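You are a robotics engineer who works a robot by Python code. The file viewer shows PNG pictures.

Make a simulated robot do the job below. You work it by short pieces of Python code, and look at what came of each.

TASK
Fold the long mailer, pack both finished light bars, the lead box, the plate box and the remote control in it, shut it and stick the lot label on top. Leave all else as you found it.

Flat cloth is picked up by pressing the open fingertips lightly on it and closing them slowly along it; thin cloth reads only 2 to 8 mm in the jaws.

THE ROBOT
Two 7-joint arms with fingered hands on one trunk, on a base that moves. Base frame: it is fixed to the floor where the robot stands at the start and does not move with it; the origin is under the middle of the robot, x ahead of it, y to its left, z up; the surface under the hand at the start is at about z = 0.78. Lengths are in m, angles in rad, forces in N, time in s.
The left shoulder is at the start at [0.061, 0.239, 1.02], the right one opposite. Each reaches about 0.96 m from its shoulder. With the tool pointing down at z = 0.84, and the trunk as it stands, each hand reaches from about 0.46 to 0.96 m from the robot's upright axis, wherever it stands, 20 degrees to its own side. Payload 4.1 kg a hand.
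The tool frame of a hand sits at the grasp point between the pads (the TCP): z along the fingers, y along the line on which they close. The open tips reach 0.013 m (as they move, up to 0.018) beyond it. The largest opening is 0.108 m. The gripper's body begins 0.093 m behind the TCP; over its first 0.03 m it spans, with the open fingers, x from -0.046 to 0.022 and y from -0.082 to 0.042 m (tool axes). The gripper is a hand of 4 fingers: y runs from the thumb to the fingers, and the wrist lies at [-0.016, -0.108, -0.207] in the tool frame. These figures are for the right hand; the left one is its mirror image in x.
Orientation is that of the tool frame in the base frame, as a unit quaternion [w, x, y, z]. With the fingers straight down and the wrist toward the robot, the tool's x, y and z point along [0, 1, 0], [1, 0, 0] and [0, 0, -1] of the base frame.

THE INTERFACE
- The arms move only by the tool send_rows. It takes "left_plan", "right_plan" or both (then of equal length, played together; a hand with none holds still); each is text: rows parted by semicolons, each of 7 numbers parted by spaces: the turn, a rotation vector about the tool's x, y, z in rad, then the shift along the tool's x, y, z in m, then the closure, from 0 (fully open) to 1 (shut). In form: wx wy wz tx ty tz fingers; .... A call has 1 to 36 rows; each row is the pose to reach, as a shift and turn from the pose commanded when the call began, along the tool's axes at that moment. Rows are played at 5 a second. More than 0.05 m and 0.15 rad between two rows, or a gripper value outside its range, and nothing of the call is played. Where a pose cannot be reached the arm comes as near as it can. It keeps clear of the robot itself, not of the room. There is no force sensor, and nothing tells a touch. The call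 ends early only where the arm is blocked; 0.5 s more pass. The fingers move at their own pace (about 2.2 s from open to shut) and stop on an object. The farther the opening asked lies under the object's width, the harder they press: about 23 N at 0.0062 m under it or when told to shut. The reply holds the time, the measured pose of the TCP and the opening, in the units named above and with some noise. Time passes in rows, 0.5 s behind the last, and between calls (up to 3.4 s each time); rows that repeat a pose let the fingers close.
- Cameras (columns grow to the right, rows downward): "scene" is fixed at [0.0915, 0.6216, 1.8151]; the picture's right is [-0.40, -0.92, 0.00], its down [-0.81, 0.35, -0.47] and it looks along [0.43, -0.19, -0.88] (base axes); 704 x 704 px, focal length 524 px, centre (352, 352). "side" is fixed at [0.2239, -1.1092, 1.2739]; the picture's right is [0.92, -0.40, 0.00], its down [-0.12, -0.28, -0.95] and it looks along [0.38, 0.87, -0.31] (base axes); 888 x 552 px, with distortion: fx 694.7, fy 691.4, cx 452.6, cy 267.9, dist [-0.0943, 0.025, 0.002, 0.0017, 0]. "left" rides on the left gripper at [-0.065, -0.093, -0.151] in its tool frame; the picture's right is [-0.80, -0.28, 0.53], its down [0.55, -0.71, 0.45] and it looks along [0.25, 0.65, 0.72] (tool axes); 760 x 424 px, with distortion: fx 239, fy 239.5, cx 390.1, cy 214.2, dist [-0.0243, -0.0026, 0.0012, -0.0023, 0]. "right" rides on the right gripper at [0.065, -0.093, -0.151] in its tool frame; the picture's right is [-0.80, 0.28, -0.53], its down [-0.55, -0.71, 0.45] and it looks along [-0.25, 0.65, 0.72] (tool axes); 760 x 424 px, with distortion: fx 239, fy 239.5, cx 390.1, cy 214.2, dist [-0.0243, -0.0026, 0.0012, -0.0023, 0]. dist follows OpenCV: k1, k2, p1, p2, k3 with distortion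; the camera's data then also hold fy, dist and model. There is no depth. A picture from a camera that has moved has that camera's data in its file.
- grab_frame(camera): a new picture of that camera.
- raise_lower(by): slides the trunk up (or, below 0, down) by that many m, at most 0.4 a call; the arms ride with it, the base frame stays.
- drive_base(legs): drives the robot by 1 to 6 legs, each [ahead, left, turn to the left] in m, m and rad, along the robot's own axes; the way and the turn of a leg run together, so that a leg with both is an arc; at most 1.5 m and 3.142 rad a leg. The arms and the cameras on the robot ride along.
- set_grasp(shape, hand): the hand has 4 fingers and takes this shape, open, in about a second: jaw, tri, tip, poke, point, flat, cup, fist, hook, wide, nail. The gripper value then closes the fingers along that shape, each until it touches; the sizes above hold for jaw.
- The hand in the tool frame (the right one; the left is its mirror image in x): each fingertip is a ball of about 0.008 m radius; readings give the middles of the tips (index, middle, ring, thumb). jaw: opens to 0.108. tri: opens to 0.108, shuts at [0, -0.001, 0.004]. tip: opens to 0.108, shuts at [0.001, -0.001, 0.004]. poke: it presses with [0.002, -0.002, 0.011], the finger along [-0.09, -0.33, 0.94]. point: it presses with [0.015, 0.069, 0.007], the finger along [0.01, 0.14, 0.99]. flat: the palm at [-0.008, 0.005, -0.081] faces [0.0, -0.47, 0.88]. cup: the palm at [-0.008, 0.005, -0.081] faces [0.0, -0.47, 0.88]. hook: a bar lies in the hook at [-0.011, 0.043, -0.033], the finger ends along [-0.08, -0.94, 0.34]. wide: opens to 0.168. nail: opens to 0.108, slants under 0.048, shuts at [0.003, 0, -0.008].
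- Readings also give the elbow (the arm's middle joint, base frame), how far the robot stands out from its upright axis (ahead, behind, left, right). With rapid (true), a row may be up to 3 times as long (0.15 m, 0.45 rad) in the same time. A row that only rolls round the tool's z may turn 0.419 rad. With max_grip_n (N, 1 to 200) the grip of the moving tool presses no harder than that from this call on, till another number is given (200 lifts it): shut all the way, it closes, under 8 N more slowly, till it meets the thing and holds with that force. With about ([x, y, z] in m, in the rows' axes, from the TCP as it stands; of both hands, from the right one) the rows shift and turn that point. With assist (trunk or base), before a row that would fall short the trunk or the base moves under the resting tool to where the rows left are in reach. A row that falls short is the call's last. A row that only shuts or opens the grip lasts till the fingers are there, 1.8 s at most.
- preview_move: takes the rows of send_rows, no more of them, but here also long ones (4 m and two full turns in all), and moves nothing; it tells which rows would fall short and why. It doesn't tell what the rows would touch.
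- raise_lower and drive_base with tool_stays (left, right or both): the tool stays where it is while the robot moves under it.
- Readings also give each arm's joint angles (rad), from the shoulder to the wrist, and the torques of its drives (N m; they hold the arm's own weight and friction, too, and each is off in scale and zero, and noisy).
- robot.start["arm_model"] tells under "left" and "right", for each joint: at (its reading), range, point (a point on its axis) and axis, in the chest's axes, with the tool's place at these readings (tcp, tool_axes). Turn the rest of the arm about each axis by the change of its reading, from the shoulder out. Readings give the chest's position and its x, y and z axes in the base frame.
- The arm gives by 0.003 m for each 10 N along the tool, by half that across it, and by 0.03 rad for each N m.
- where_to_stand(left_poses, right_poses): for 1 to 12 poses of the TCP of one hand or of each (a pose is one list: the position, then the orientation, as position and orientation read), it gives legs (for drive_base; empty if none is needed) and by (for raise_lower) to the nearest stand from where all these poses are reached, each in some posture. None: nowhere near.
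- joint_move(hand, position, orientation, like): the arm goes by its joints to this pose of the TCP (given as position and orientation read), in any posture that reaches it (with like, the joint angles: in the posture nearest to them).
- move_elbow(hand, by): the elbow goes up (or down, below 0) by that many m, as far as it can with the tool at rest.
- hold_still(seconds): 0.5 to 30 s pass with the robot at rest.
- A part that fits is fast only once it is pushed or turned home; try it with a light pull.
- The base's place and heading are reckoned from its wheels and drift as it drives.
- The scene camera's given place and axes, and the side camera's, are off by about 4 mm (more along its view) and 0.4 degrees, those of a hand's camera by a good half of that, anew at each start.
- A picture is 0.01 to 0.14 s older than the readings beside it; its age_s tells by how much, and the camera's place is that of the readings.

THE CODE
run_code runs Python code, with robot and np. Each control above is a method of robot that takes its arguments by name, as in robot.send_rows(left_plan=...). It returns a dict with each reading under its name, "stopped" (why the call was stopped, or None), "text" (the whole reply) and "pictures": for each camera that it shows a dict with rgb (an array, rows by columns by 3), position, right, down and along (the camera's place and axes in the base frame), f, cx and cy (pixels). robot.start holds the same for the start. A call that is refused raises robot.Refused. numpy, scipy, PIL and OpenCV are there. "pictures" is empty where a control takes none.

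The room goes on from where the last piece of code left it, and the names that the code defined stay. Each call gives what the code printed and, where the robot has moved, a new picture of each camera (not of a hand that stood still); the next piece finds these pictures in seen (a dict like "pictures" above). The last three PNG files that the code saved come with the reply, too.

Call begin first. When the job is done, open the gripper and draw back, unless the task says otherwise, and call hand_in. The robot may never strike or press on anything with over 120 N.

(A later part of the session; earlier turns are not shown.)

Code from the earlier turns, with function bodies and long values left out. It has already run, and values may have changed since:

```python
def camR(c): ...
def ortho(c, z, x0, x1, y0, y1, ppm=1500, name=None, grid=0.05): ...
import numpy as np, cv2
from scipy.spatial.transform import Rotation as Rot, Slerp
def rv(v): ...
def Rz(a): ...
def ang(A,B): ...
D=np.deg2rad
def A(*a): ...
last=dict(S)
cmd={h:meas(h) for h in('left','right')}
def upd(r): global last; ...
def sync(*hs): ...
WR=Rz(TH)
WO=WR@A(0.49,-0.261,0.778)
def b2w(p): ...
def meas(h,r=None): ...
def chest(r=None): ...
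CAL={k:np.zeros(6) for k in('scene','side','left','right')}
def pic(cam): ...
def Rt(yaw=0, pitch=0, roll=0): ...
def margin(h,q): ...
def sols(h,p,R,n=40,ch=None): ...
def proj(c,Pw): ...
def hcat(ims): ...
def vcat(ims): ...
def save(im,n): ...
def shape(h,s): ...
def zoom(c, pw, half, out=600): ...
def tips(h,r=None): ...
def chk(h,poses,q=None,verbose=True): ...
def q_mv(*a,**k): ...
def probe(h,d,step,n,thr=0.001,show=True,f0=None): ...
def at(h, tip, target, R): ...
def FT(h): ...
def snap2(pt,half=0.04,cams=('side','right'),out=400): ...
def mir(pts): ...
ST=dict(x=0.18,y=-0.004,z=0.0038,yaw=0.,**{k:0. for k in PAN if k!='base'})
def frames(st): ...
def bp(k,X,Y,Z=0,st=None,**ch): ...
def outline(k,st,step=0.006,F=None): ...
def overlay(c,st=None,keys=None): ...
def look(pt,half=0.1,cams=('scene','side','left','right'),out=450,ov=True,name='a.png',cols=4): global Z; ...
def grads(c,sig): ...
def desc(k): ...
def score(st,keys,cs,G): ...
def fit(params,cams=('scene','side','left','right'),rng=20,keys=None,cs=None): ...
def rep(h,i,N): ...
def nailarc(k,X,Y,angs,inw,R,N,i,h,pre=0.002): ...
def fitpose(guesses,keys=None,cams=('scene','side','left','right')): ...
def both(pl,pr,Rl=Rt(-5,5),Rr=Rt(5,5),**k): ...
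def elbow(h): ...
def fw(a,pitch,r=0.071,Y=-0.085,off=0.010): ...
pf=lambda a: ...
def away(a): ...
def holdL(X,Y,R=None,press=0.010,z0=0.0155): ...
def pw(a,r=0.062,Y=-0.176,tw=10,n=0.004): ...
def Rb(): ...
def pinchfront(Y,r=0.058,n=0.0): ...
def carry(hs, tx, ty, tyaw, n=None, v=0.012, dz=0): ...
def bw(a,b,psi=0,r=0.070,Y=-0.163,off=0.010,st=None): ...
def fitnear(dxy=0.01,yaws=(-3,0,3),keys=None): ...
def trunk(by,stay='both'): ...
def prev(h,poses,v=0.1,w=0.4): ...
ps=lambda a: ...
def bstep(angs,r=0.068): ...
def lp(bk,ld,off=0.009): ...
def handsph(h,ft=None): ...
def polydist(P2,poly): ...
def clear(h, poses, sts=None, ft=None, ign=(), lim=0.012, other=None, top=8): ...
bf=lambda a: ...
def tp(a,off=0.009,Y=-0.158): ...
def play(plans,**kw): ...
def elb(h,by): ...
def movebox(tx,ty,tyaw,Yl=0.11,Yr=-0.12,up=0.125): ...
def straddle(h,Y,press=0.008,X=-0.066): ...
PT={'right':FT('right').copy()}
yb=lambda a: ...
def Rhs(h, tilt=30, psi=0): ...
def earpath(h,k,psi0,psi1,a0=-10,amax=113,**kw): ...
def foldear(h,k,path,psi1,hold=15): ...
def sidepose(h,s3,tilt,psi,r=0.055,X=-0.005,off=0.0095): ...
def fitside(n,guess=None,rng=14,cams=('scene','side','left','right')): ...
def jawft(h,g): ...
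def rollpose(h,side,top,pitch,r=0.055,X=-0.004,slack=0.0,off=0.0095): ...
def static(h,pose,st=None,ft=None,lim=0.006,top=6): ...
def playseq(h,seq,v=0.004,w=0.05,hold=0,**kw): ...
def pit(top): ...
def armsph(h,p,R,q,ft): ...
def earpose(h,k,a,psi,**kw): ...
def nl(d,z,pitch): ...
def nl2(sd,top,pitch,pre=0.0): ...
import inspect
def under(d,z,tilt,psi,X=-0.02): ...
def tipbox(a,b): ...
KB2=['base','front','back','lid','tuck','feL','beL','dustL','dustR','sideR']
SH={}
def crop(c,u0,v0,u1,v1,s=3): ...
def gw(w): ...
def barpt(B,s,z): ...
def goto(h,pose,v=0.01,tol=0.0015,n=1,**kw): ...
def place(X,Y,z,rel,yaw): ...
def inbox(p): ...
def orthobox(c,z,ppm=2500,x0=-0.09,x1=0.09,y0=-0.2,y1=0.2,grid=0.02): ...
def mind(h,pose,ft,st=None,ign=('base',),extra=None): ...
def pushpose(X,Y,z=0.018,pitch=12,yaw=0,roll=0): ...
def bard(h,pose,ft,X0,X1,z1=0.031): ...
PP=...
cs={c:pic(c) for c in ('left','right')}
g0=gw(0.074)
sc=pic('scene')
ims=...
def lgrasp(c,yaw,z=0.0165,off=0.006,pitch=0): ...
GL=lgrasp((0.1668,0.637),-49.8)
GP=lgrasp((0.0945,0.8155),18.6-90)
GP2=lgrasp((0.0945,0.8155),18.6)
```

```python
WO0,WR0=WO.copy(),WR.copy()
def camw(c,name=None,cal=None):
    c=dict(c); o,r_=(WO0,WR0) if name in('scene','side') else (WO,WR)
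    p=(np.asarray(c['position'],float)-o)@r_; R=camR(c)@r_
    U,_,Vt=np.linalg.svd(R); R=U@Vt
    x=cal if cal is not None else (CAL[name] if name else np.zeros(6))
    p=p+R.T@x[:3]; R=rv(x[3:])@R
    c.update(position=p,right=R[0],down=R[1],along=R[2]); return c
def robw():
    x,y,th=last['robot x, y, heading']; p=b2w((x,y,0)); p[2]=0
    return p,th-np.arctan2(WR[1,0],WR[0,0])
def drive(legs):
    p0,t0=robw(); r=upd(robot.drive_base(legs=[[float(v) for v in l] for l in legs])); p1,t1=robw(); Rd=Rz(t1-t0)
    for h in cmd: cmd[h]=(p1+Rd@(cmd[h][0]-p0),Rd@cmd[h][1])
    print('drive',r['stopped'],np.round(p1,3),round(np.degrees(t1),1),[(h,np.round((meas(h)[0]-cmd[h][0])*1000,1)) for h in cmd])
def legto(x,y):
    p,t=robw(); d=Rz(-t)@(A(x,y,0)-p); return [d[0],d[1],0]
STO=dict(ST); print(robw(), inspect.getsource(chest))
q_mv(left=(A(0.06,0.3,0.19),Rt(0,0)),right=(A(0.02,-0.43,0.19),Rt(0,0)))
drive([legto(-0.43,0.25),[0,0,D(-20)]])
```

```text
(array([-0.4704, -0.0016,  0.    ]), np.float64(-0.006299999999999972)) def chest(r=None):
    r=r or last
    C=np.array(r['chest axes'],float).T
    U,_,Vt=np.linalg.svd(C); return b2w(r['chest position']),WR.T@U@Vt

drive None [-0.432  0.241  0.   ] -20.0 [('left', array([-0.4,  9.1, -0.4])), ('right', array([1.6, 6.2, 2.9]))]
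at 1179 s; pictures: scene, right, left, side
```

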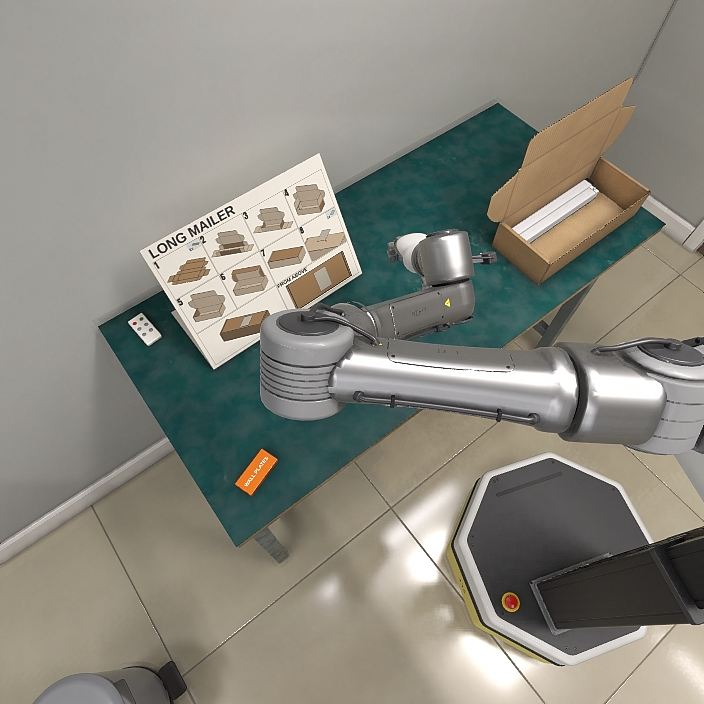

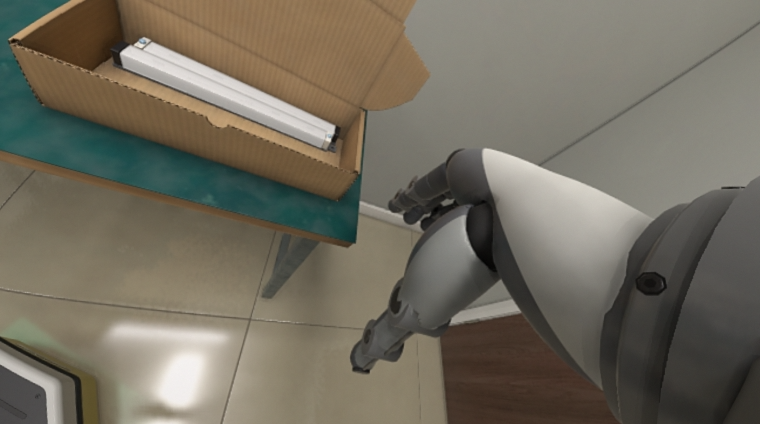

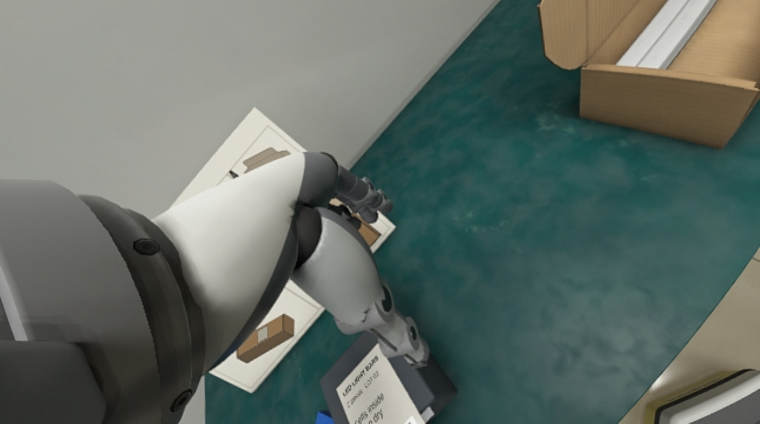

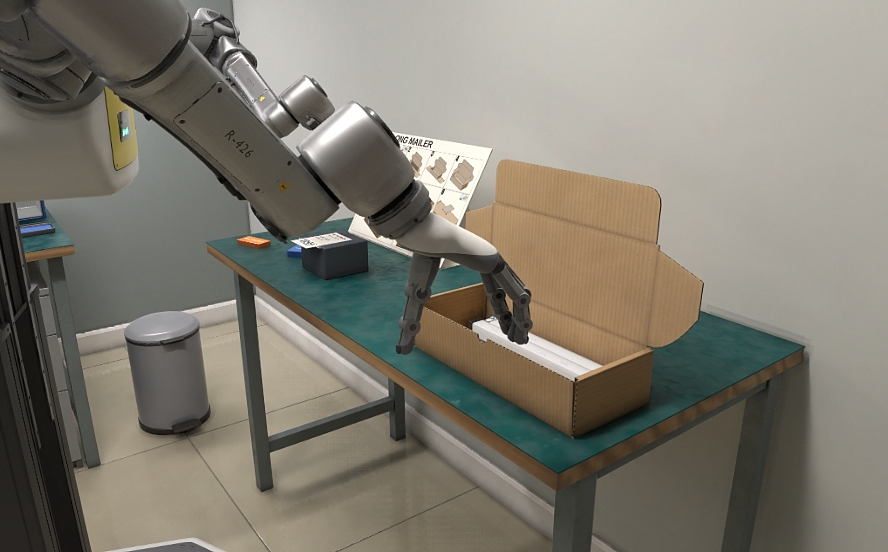

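```python
p0,t0=robw(); upd(robot.hold_still(seconds=1)); p1,t1=robw(); print(p1-p0,np.degrees(t1-t0),[(h,np.round((meas(h)[0]-cmd[h][0])*1000,1),round(ang(meas(h)[1],cmd[h][1]),3)) for h in cmd])
KB3=['base','front','back','lid','tuck','dustL','dustR','sideR','sideL']
def reloc(cams=('left','right'),apply=True,dxy=0.008):
    global WO,WR
    true=dict(ST)
    fitpose([dict(x=true['x']+a,y=true['y']+b,yaw=true['yaw']+d) for a in(-dxy,0,dxy) for b in(-dxy,0,dxy) for d in(-1,0,1)],KB3,cams)
    d=D(ST['yaw']-true['yaw']); Rd=Rz(d); t=A(ST['x'],ST['y'],0)-Rd@A(true['x'],true['y'],0)   # old = Rd@new+t
    print('shift at box mm',np.round((ST['x']-true['x'])*1000,1),np.round((ST['y']-true['y'])*1000,1),'deg',round(np.degrees(d),2))
    ST.update(true)
    if apply:
        WO=WO+WR@t; WR=WR@Rd
        for h in cmd: cmd[h]=(Rd.T@(cmd[h][0]-t),Rd.T@cmd[h][1])
reloc(apply=False); reloc(('left',),False); reloc(('right',),False)
true=dict(ST); fitpose([{}],KB3,('scene','side')); ST.update(true)
```

```text
[0. 0. 0.] 0.0 [('left', array([-0.8,  9.2, -0.1]), np.float64(0.006)), ('right', array([1.8, 6.1, 2.7]), np.float64(0.007))]
{'x': 0.1437, 'y': -0.1507, 'yaw': -0.1}
shift at box mm -1.4 2.6 deg 0.1
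{'x': 0.1522, 'y': -0.1503, 'yaw': 2.8}
shift at box mm 7.1 3.0 deg 2.97
{'x': 0.1433, 'y': -0.1516, 'yaw': -0.4}
shift at box mm -1.7 1.7 deg -0.21
{'x': 0.1444, 'y': -0.1534, 'yaw': -0.3}
at 1180 s; pictures: scene, side
```

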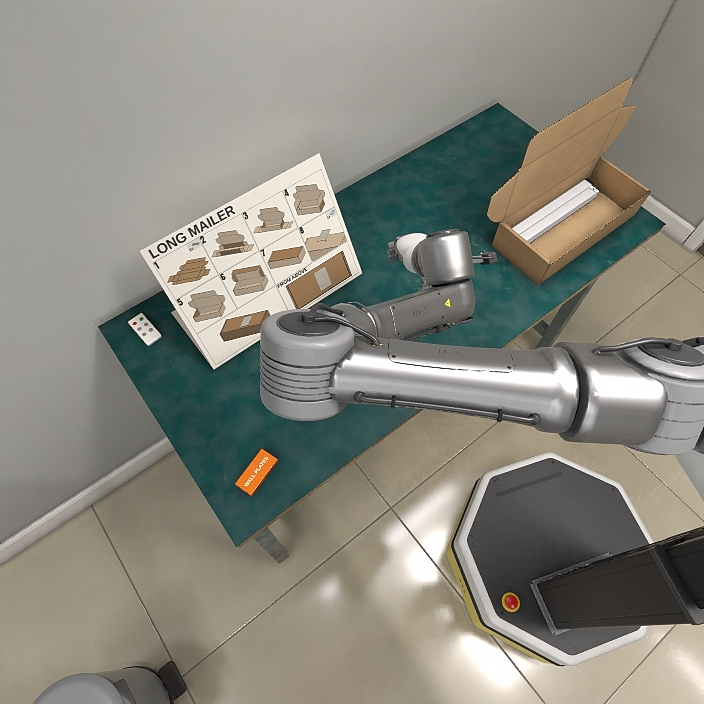

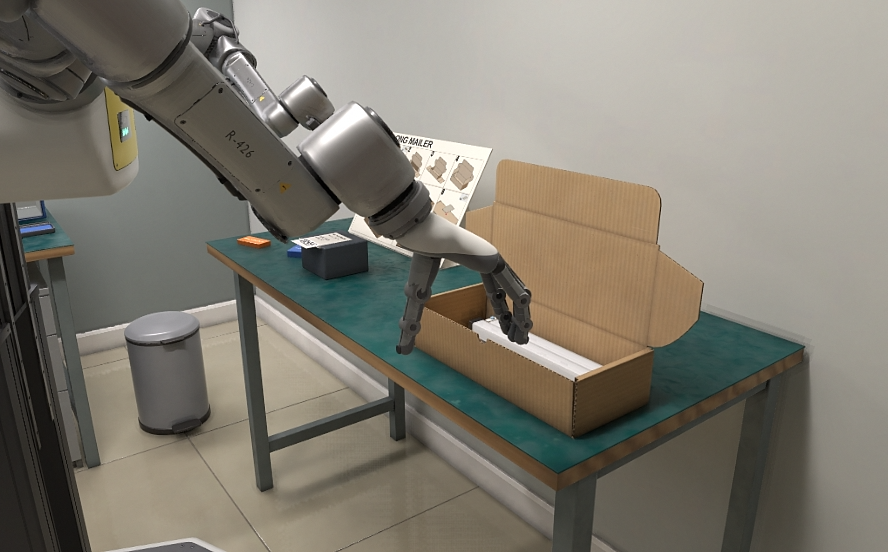

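```python
sync(); reloc()
GL=lgrasp((0.1668,0.637),-49.8,z=0.0165,off=0.007)
up=(GL[0]+[0,0,0.11],GL[1])
w=[(A(0.17,0.55,0.17),Rt(-40,0)),up]
clear('left',w+[GL],ft=jawft('left',0),lim=0.03,ign=('table',))
q_mv(left=w,gl=0.0,hold=1); print(last['left_joint angles'], np.round((meas('left')[0]-cmd['left'][0])*1000,1))
q_mv(left=(GL[0]+[0,0,0.06],GL[1]),v=0.015,hold=2)
cl=pic('left'); save(hcat([ortho(c,0.02,0.10,0.26,0.56,0.72,2800,grid=0.02) for c in (cl,SH['b1l'])]),'a.png'); print(np.round(tips('left'),4))
```

```text
{'x': 0.1437, 'y': -0.1508, 'yaw': -0.1}
shift at box mm -1.4 2.5 deg 0.08
left margin 0.15 | index-disp 14@2; index_tip-disp 17@2; middle-disp 28@2; middle_tip-disp 29@2
[0.787, 1.843, -1.794, 1.868, 0.375, 0.241, 0.925] [ 3.  -2.3 -0. ]
[[0.1955 0.5782 0.0717]
 [0.2095 0.5908 0.0723]
 [0.2234 0.6021 0.0759]
 [0.1285 0.6827 0.0744]]
at 1184 s; pictures: scene, left, side, a.png
```

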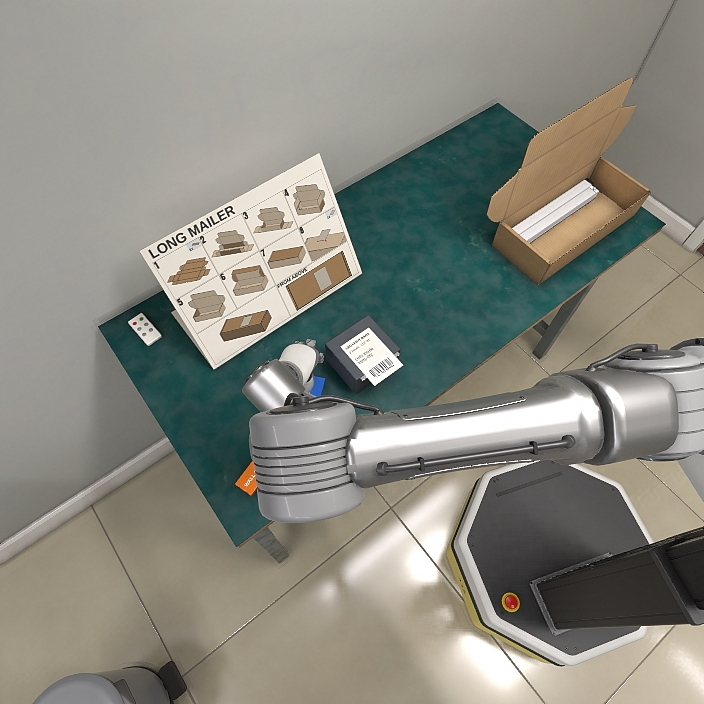

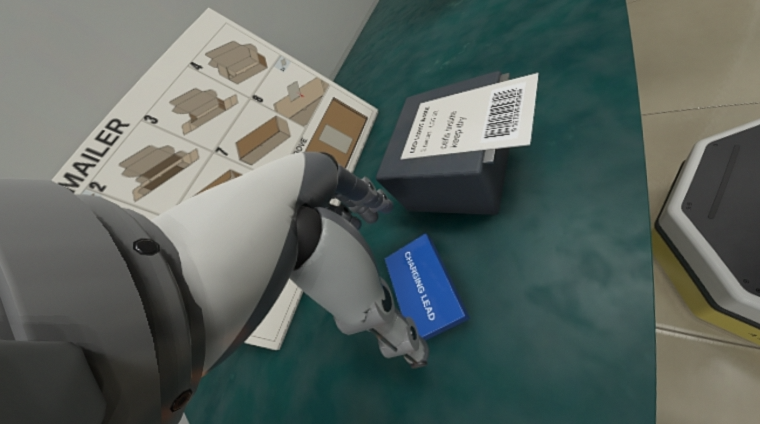

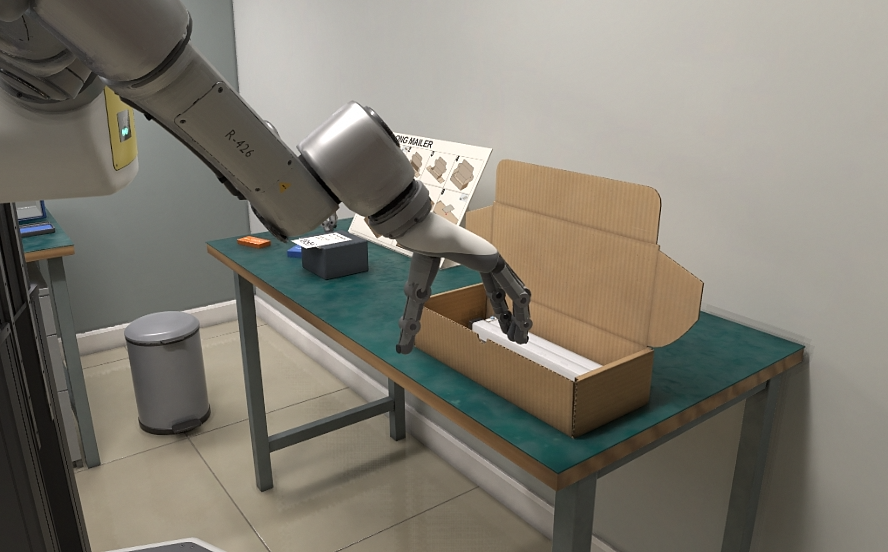

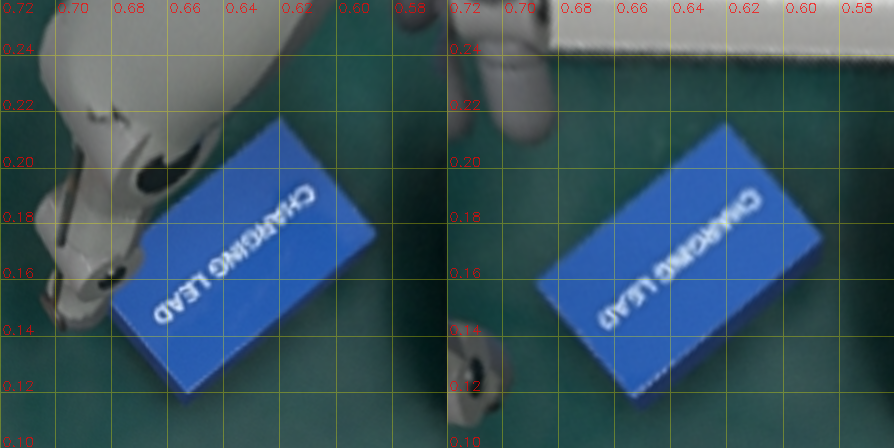

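```python
GL=lgrasp((0.1683,0.637),-49.8,z=0.017,off=0.007)
q_mv(left=(cmd['left'][0]+[0,0,-0.035],None),v=0.012)
goto('left',GL,v=0.005); print(np.round(tips('left'),4))
q_mv(gl=1.0,hold=3,max_grip_n=10); print(last['left_finger_gap'],np.round(tips('left'),4))
pg,Rg=meas('left')
q_mv(left=(cmd['left'][0]+[0,0,0.025],None),v=0.006,hold=1); print(last['left_finger_gap'])
look(A(0.168,0.637,0.03),0.08,cams=('scene','left'),ov=False)
```

```text
left err mm [-0.4 -1.   4.3] ang 0.04
[[0.1958 0.5783 0.0143]
 [0.2098 0.5907 0.0152]
 [0.2238 0.6019 0.0191]
 [0.1279 0.6851 0.0226]]
0.0496 [[0.1563 0.6277 0.0196]
 [0.172  0.6371 0.02  ]
 [0.183  0.6503 0.0226]
 [0.1268 0.6851 0.0234]]
0.0209
at 1195 s; pictures: scene, left, side, a.png
```

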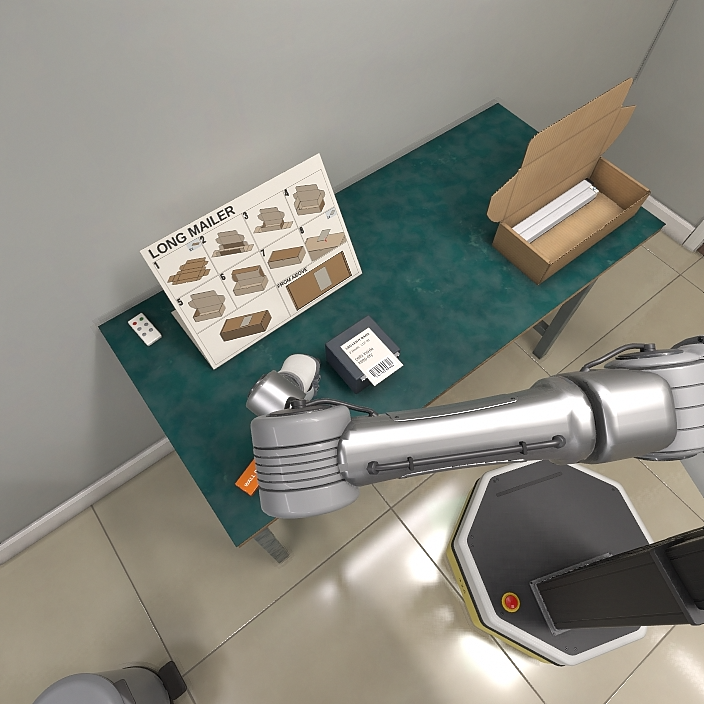

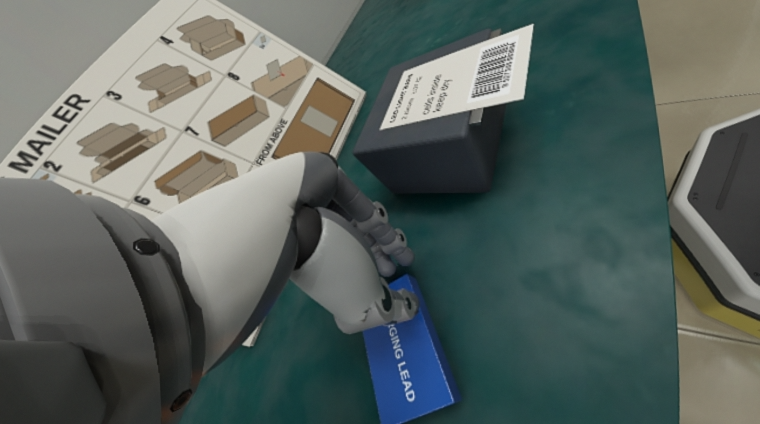

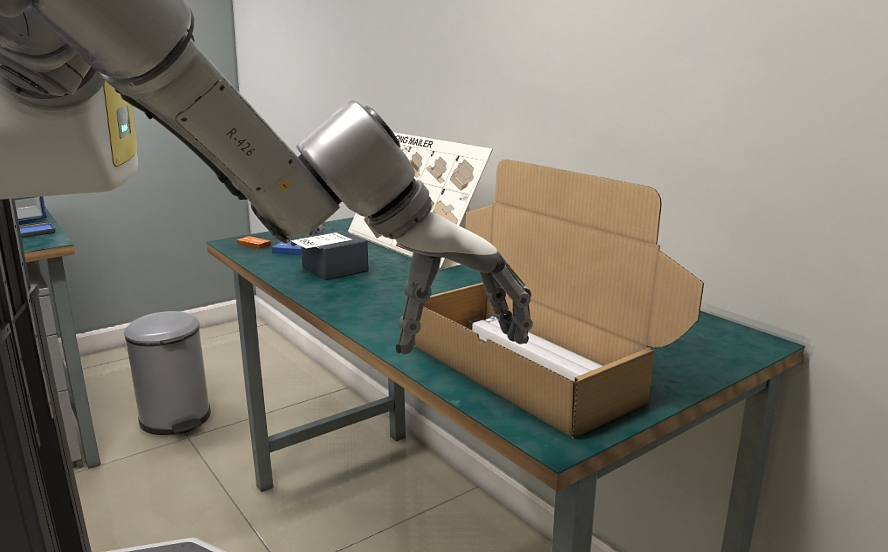

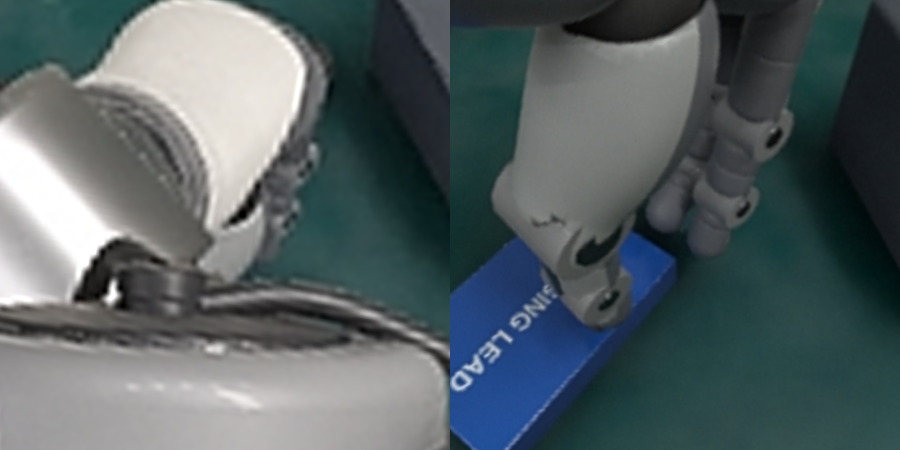

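```python
print(last['left_joint angles'],last['left_joint torques'],np.round((meas('left')[0]-cmd['left'][0])*1000,1),ang(meas('left')[1],cmd['left'][1]))
print(np.round(Rot.from_matrix(cmd['left'][1].T@meas('left')[1]).as_rotvec(),3))
c1=pic('left')
q_mv(left=(cmd['left'][0]+[0,0,0.04],None),v=0.012)
q_mv(gl=0.0,hold=1)
q_mv(left=(cmd['left'][0]+[0.0,0.03,0.02],None),v=0.012,hold=2)
c2=pic('left')
print(last['left_joint angles'],np.round((meas('left')[0]-cmd['left'][0])*1000,1),ang(meas('left')[1],cmd['left'][1]))
save(hcat([ortho(c,0.02,0.06,0.22,0.60,0.76,2800,grid=0.02) for c in (c1,c2,pic('scene'))]),'a.png')
```

```text
[0.508, 1.656, -1.576, 1.773, 0.796, 0.192, 0.466] [8.45, 17.86, 5.98, -1.74, -0.08, 0.72, -0.09] [ 1.2 -2.5 -0. ] 0.002140661350771308
[ 0.001 -0.002  0.001]
[0.696, 1.789, -1.778, 1.772, 0.536, 0.312, 0.744] [-0.2 -1.2  0.6] 0.0021406613507713177
at 1199 s; pictures: scene, left, side, a.png
```

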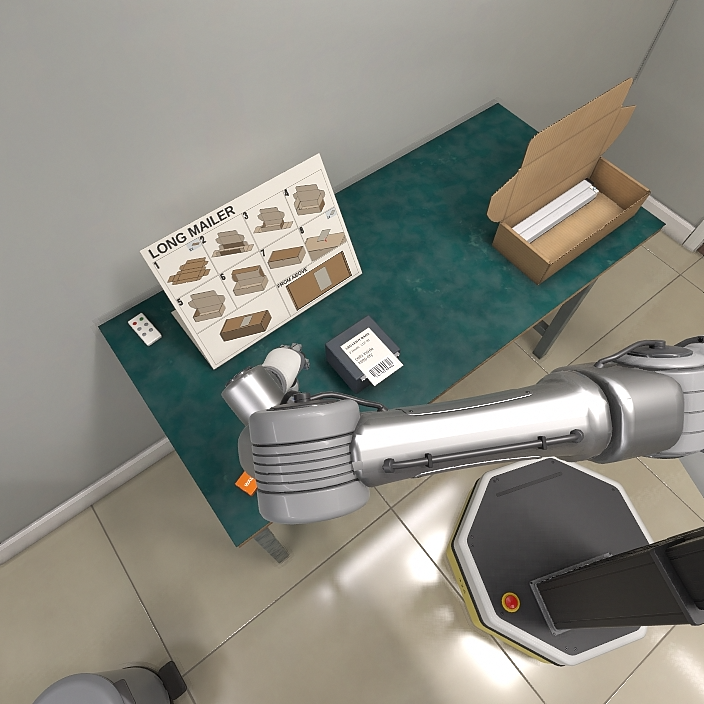

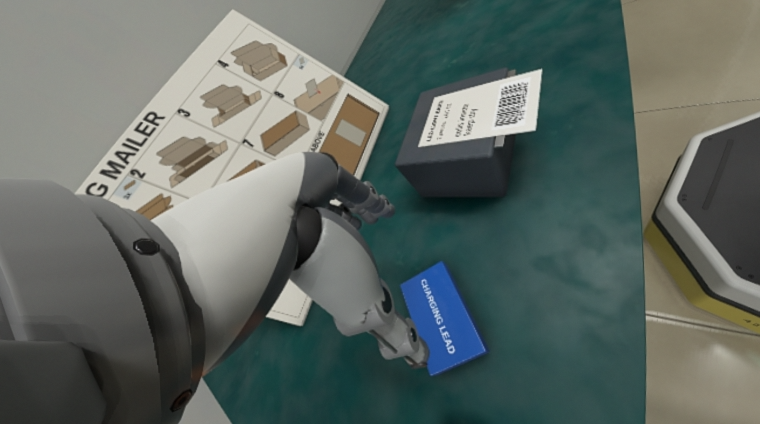

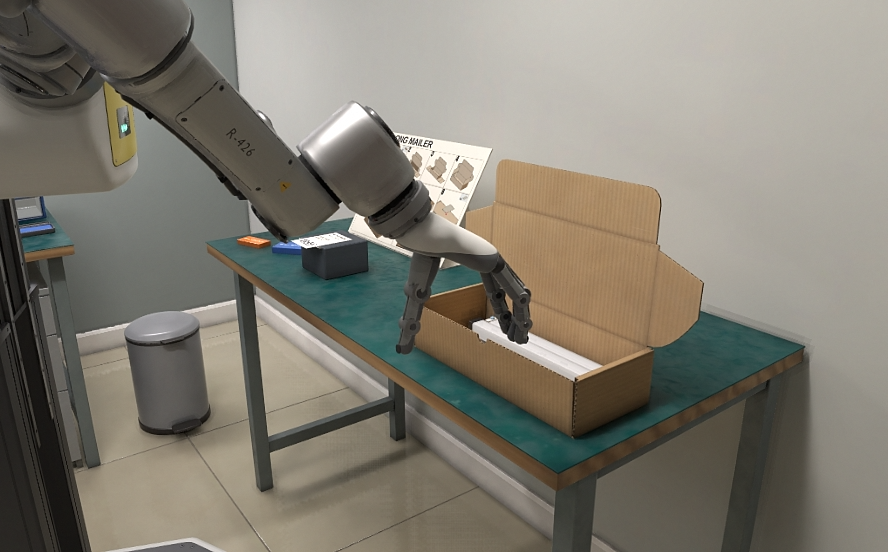

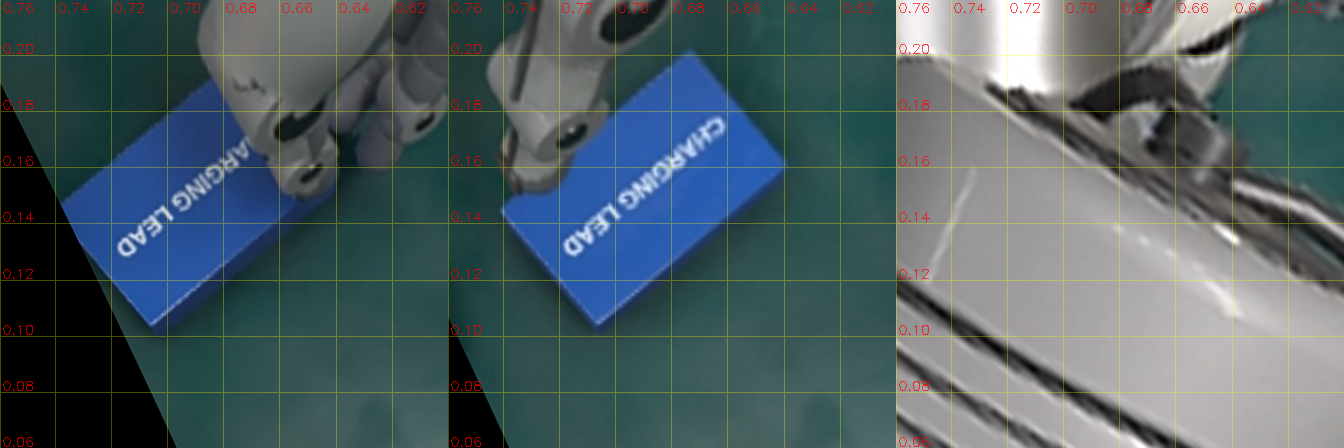

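```python
GL=lgrasp((0.1527,0.690),-49.5,z=0.017,off=0.005)
goto('left',(GL[0]+[0,0,0.04],GL[1]),v=0.01)
S=[]
for dz in (0.04,0.025,0.015):
    q_mv(left=(A(*cmd['left'][0][:2],GL[0][2]+dz),None),v=0.004,hold=2)
    c=pic('left'); z=zoom(c,A(0.1527,0.69,0.02),0.085,600); im=z['rgb']
    for t in tips('left'):
        u,v=proj(z,t[None])[0]; cv2.circle(im,(int(u),int(v)),3,(255,0,0),-1)
        u,v=proj(z,A(t[0],t[1],0.018)[None])[0]; cv2.circle(im,(int(u),int(v)),3,(255,255,0),-1)
    S.append(im); print(dz,np.round((meas('left')[0]-cmd['left'][0])*1000,1),round(ang(meas('left')[1],cmd['left'][1]),3),np.round(tips('left')[[1,3]],4).tolist(),last['left_joint angles'])
save(hcat(S),'a.png')
```

```text
left err mm [-1.9  0.7 -0. ] ang 0.004
0.04 [ 0.4 -1.3  1.7] 0.003 [[0.1955, 0.6462, 0.0543], [0.113, 0.7374, 0.0567]] [0.567, 1.73, -1.726, 1.709, 0.689, 0.356, 0.564]
0.025 [ 0.9 -2.   0.1] 0.003 [[0.196, 0.6453, 0.0378], [0.1136, 0.7367, 0.0401]] [0.539, 1.696, -1.709, 1.684, 0.724, 0.356, 0.527]
0.015 [ 0.7 -1.8 -0.4] 0.003 [[0.1957, 0.6456, 0.0273], [0.1133, 0.737, 0.0296]] [0.522, 1.674, -1.696, 1.667, 0.744, 0.356, 0.504]
at 1204 s; pictures: scene, left, side, a.png
```

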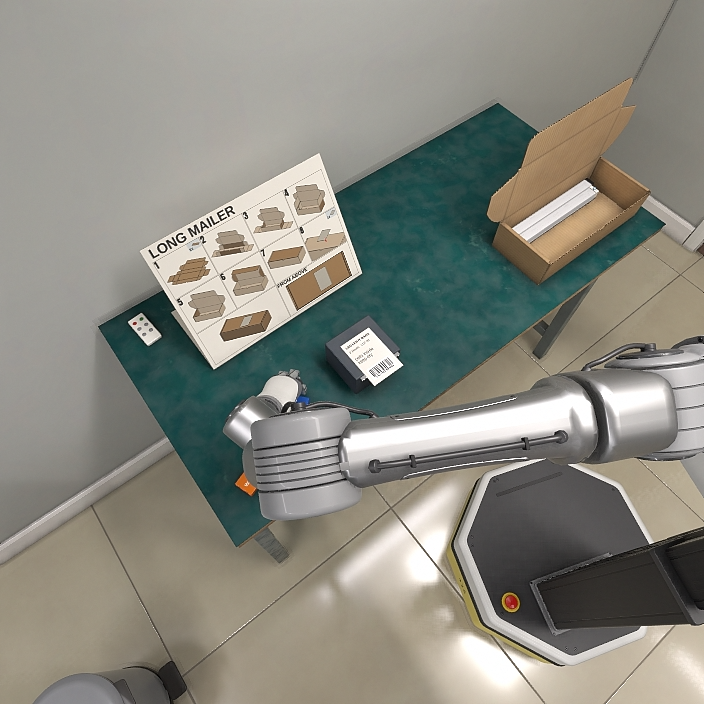

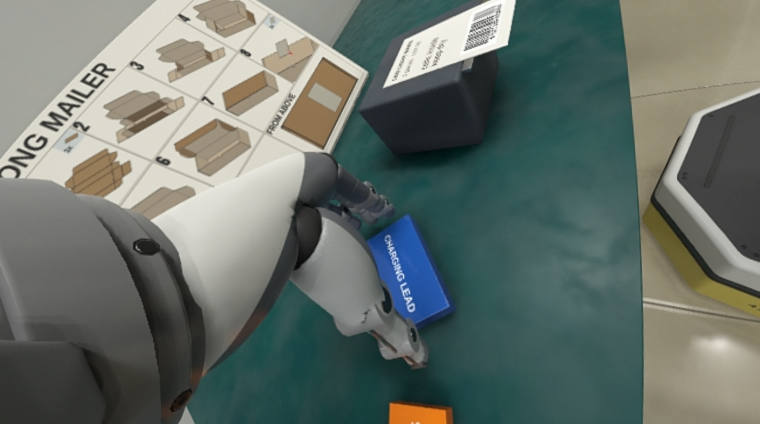

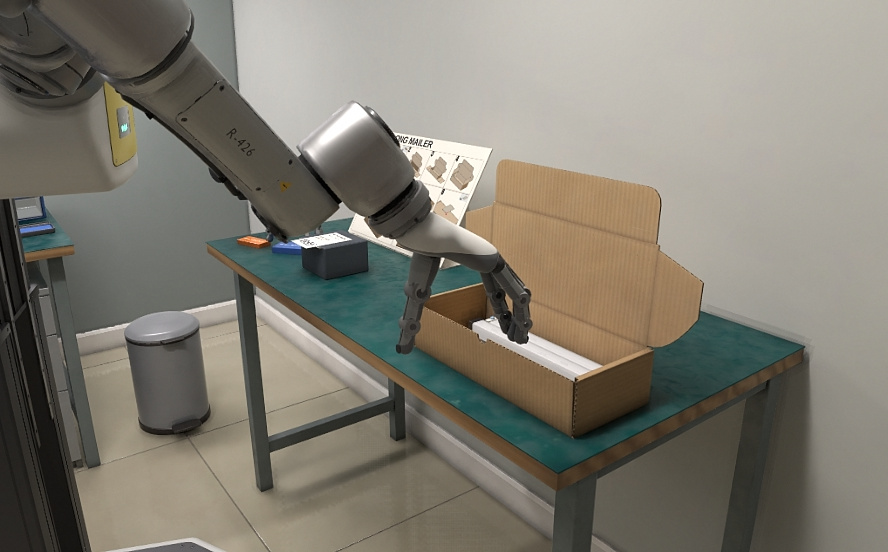

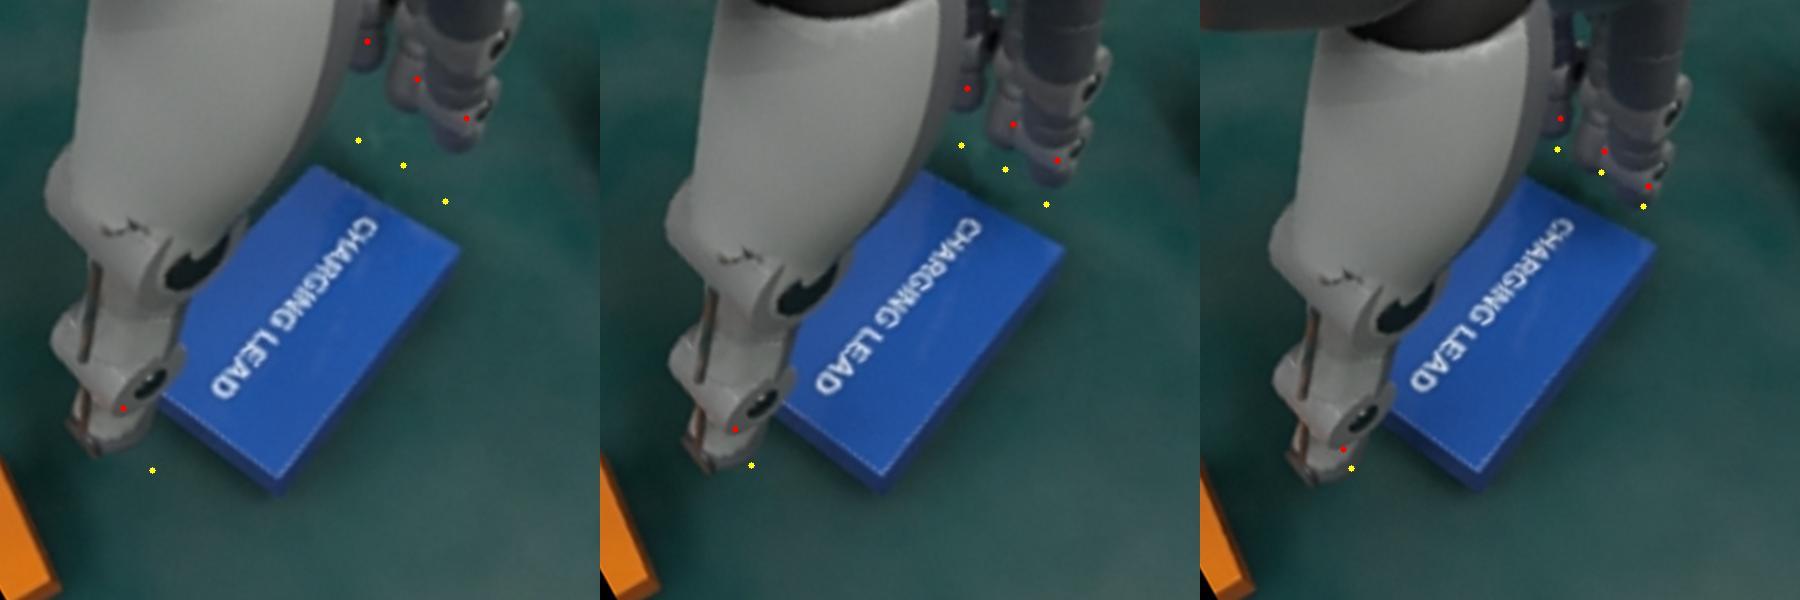

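```python
S=[]
for dz in (0.008,0.003,0.0):
    q_mv(left=(A(*cmd['left'][0][:2],GL[0][2]+dz),None),v=0.003,hold=2)
    c=pic('left'); z=zoom(c,A(0.1527,0.69,0.02),0.085,600); S.append(z['rgb'])
    a_=ang(meas('left')[1],cmd['left'][1])
    print(dz,np.round((meas('left')[0]-cmd['left'][0])*1000,1),round(a_,3),np.round(tips('left')[[1,3]],4).tolist(),last['left_joint angles'],last['left_joint torques'])
    if a_>0.015: break
save(hcat(S),'a.png')
```

```text
0.008 [ 1.4 -1.5 -0.2] 0.003 [[0.1964, 0.6458, 0.0205], [0.114, 0.7372, 0.0228]] [0.51, 1.658, -1.688, 1.655, 0.756, 0.354, 0.49] [7.67, 19.72, 5.28, -2.02, 0.1, 0.62, -0.07]
0.003 [ 0.  -1.2  0.3] 0.003 [[0.1951, 0.6462, 0.0161], [0.1126, 0.7375, 0.0182]] [0.497, 1.648, -1.682, 1.644, 0.766, 0.358, 0.478] [7.61, 19.55, 5.19, -2.22, 0.09, 0.58, -0.1]
0.0 [ 0.7 -1.5 -0.2] 0.003 [[0.1958, 0.6459, 0.0126], [0.1132, 0.7371, 0.0147]] [0.494, 1.641, -1.679, 1.639, 0.771, 0.358, 0.473] [7.57, 19.69, 5.12, -2.23, 0.13, 0.54, -0.1]
at 1207 s; pictures: scene, left, side, a.png
```

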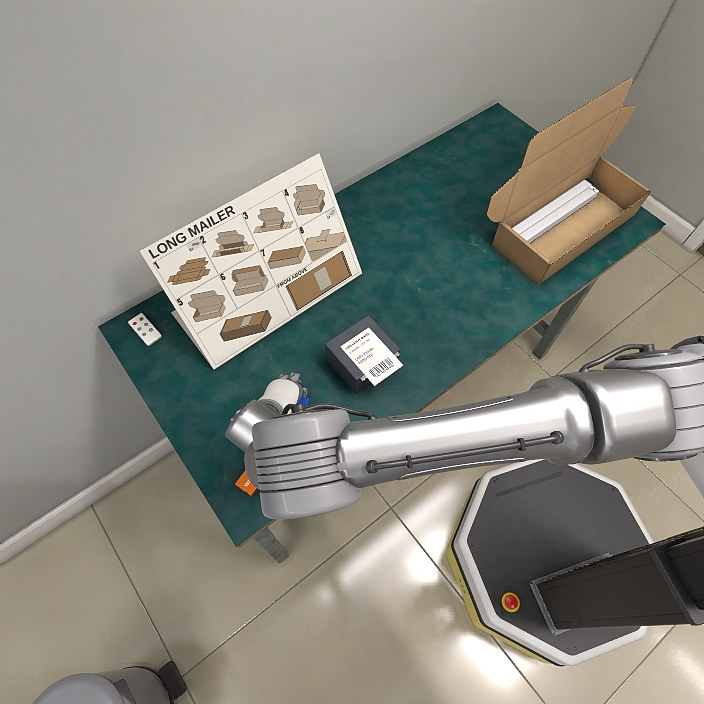

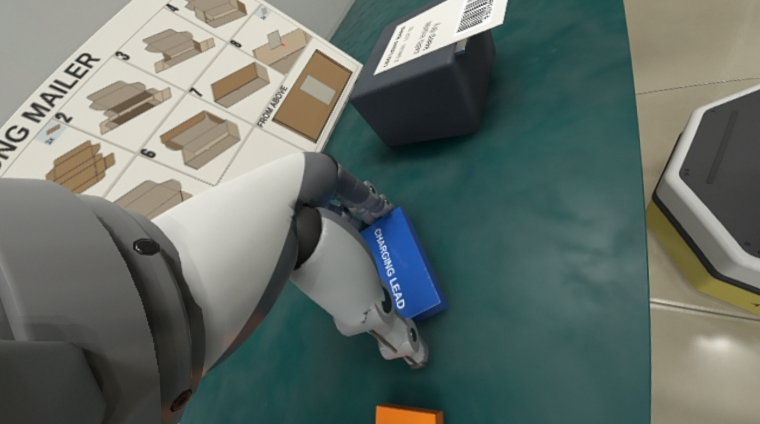

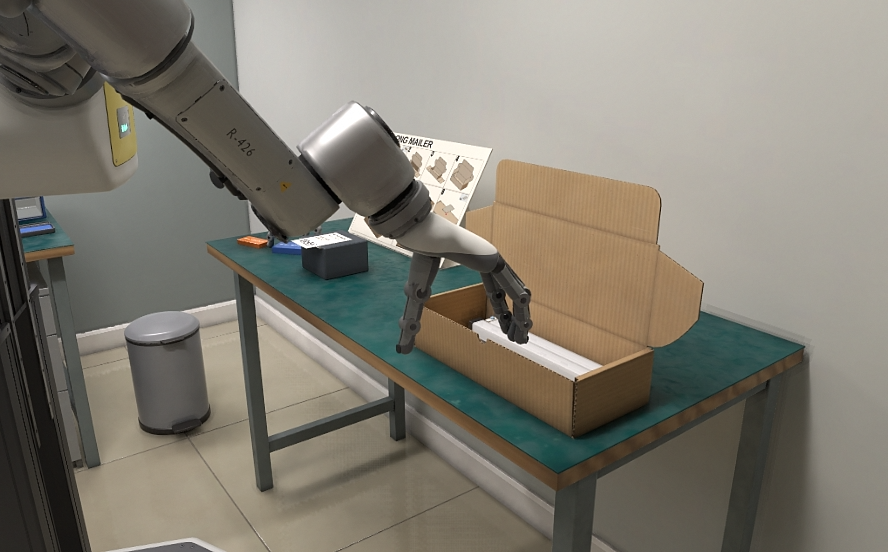

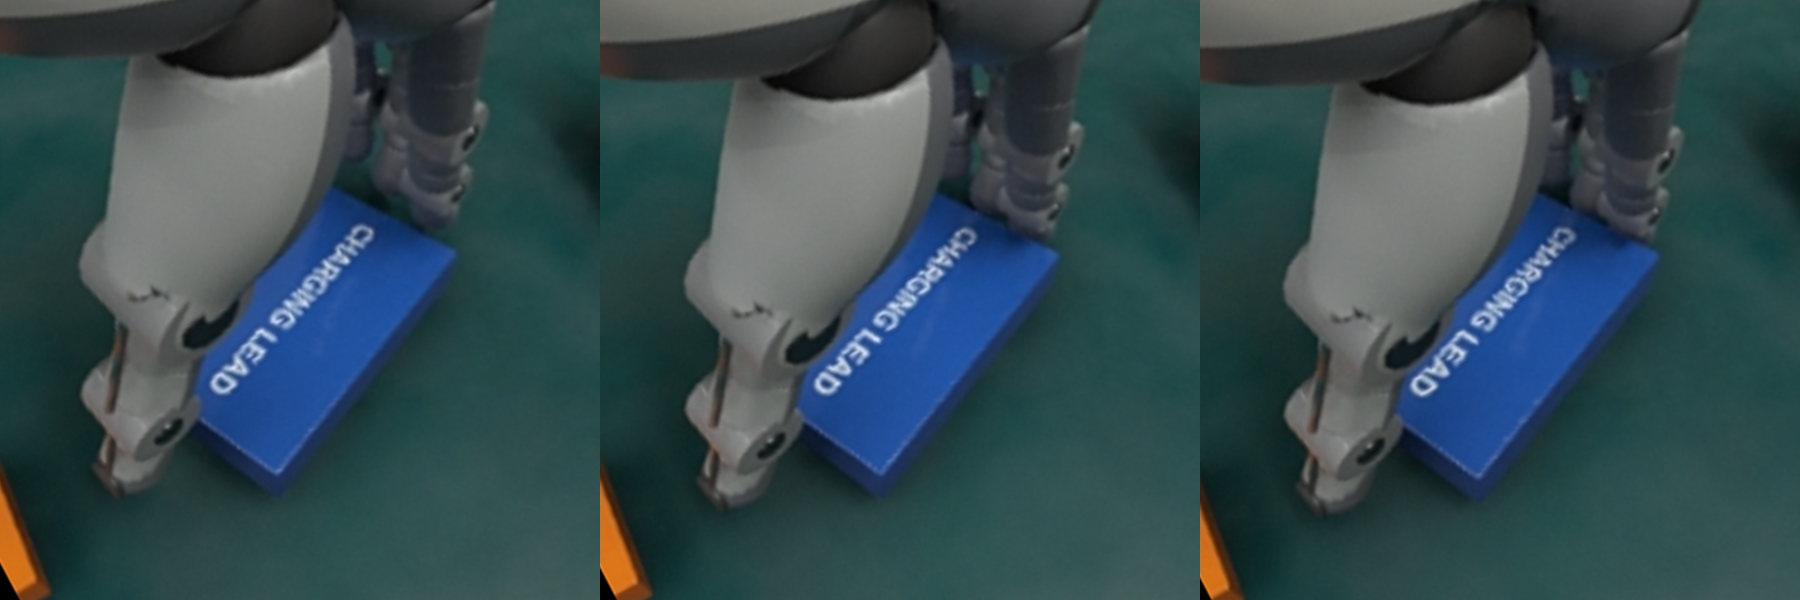

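```python
q_mv(left=(cmd['left'][0]+[0,0,-0.001],None),gl=1.0,hold=3,max_grip_n=10); print(last['left_finger_gap'],np.round(tips('left'),4))
pg,Rg=meas('left')
q_mv(left=(cmd['left'][0]+[0,0,0.025],None),v=0.006,hold=1); print(last['left_finger_gap'])
look(A(0.1527,0.69,0.03),0.08,cams=('side','left'),ov=False)
```

```text
0.0915 [[0.1783 0.6389 0.0088]
 [0.191  0.6522 0.0112]
 [0.2039 0.6646 0.0144]
 [0.1222 0.7268 0.0113]]
0.0901
at 1210 s; pictures: scene, left, side, a.png
```

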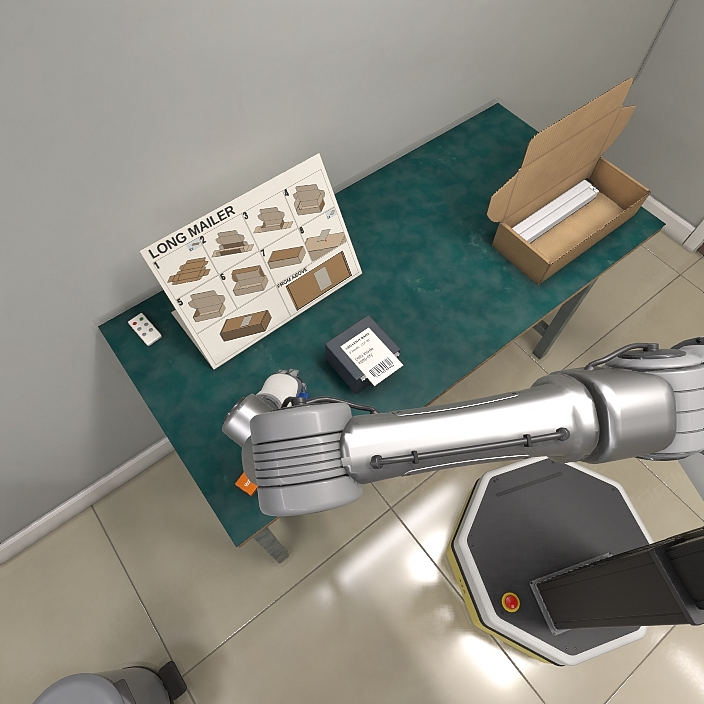

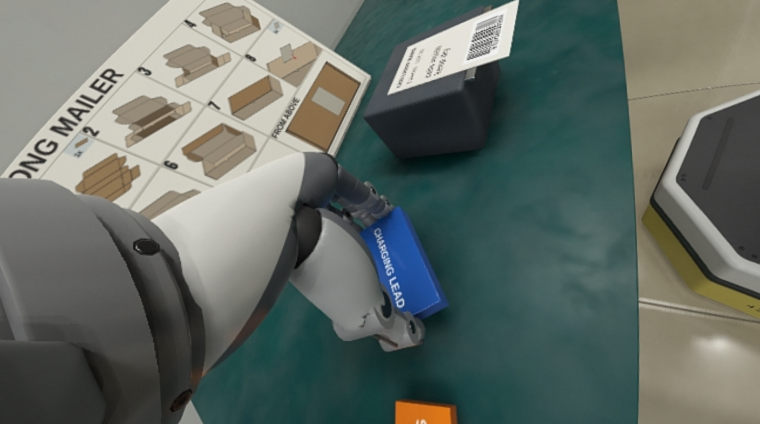

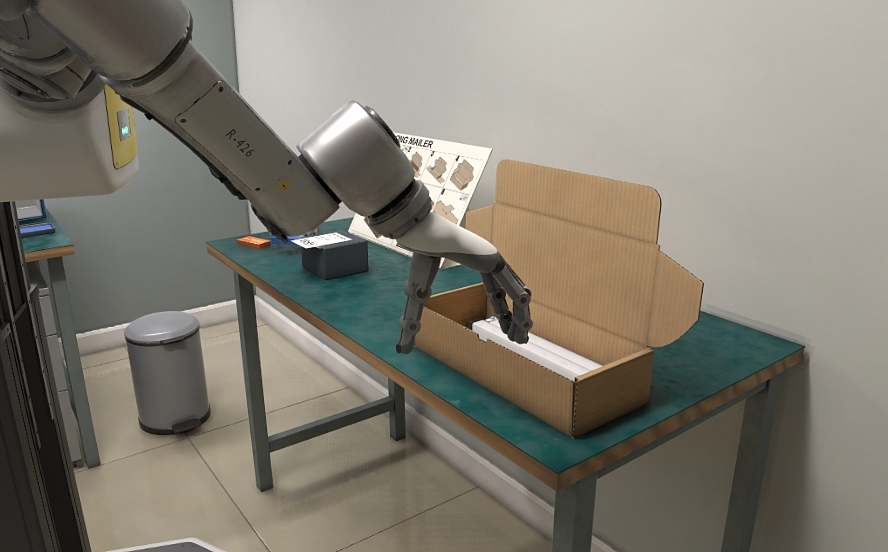

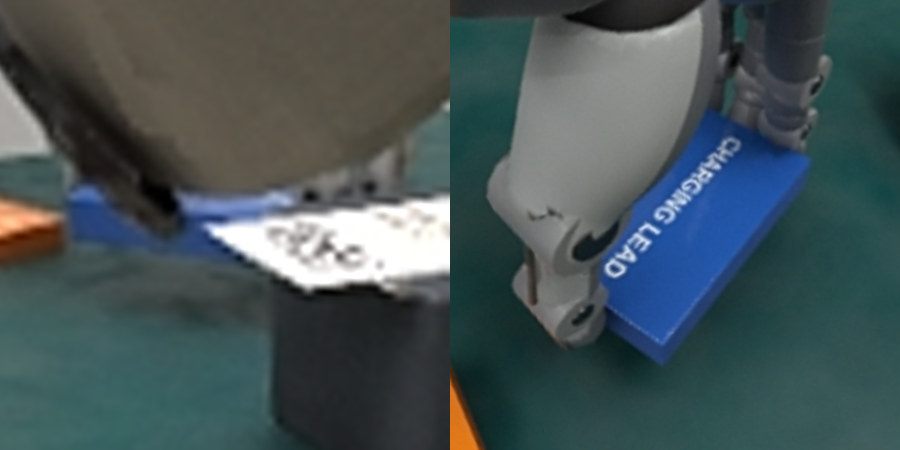

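```python
rel=Rg.T@(A(0.1527+0.002,0.690-0.002,0.011)-pg); print(rel)
def placeS(X,Y,z,rel,yaw=-90,pitch=0,roll=0):
    R=Rt(ST['yaw']+yaw,pitch,roll); c=bp('base',X,Y); c[2]=z; return (c-R@rel,R)
PL=placeS(-0.014,0.092,0.014,rel)
w=[(cmd['left'][0]+[0,0,0.11],cmd['left'][1]),(A(0.12,0.35,0.16),Rt(-75,0)),(PL[0]+[-0.01,0.02,0.125],PL[1]),(PL[0]+[0,0,0.09],PL[1])]
clear('left',w+[PL],ft=jawft('left',0.1),lim=0.03,ign=('table','base')); chk('left',w+[PL]); print(bard('left',PL,jawft('left',0.0),0.022,0.07))
q_mv(left=w[:2],v=0.025,w=0.08); print(last['left_joint angles'],last['left_finger_gap'])
clear('left',w[2:]+[PL],ft=jawft('left',0.1),lim=0.03,ign=('table','base'))
```

```text
[0.0059 0.0025 0.0036]
left margin 0.25 | wA-dustL 4@4; thumb-inL 7@4; thumb-rimL 9@4; thumb-feL 11@4; thumbbase-inL 14@4; thumbbase-rimL 15@4; thumb-sideL 16@4; wrist-dustL 17@4
left ok, least margin 0.11 end [ 1.37  0.33 -2.09  1.1  -0.42  0.19  2.06] elbow [0.09 0.31 0.43]
0.004518855830166372
[1.491, 1.464, -2.251, 2.018, -0.723, 0.086, 2.025] 0.0902
left margin 0.26 | wA-dustL 1@2; thumb-inL 7@2; thumb-rimL 9@2; thumb-feL 11@2; thumbbase-inL 14@2; thumbbase-rimL 15@2; thumb-sideL 16@2; wrist-dustL 17@2
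at 1214 s; pictures: scene, left, side
```

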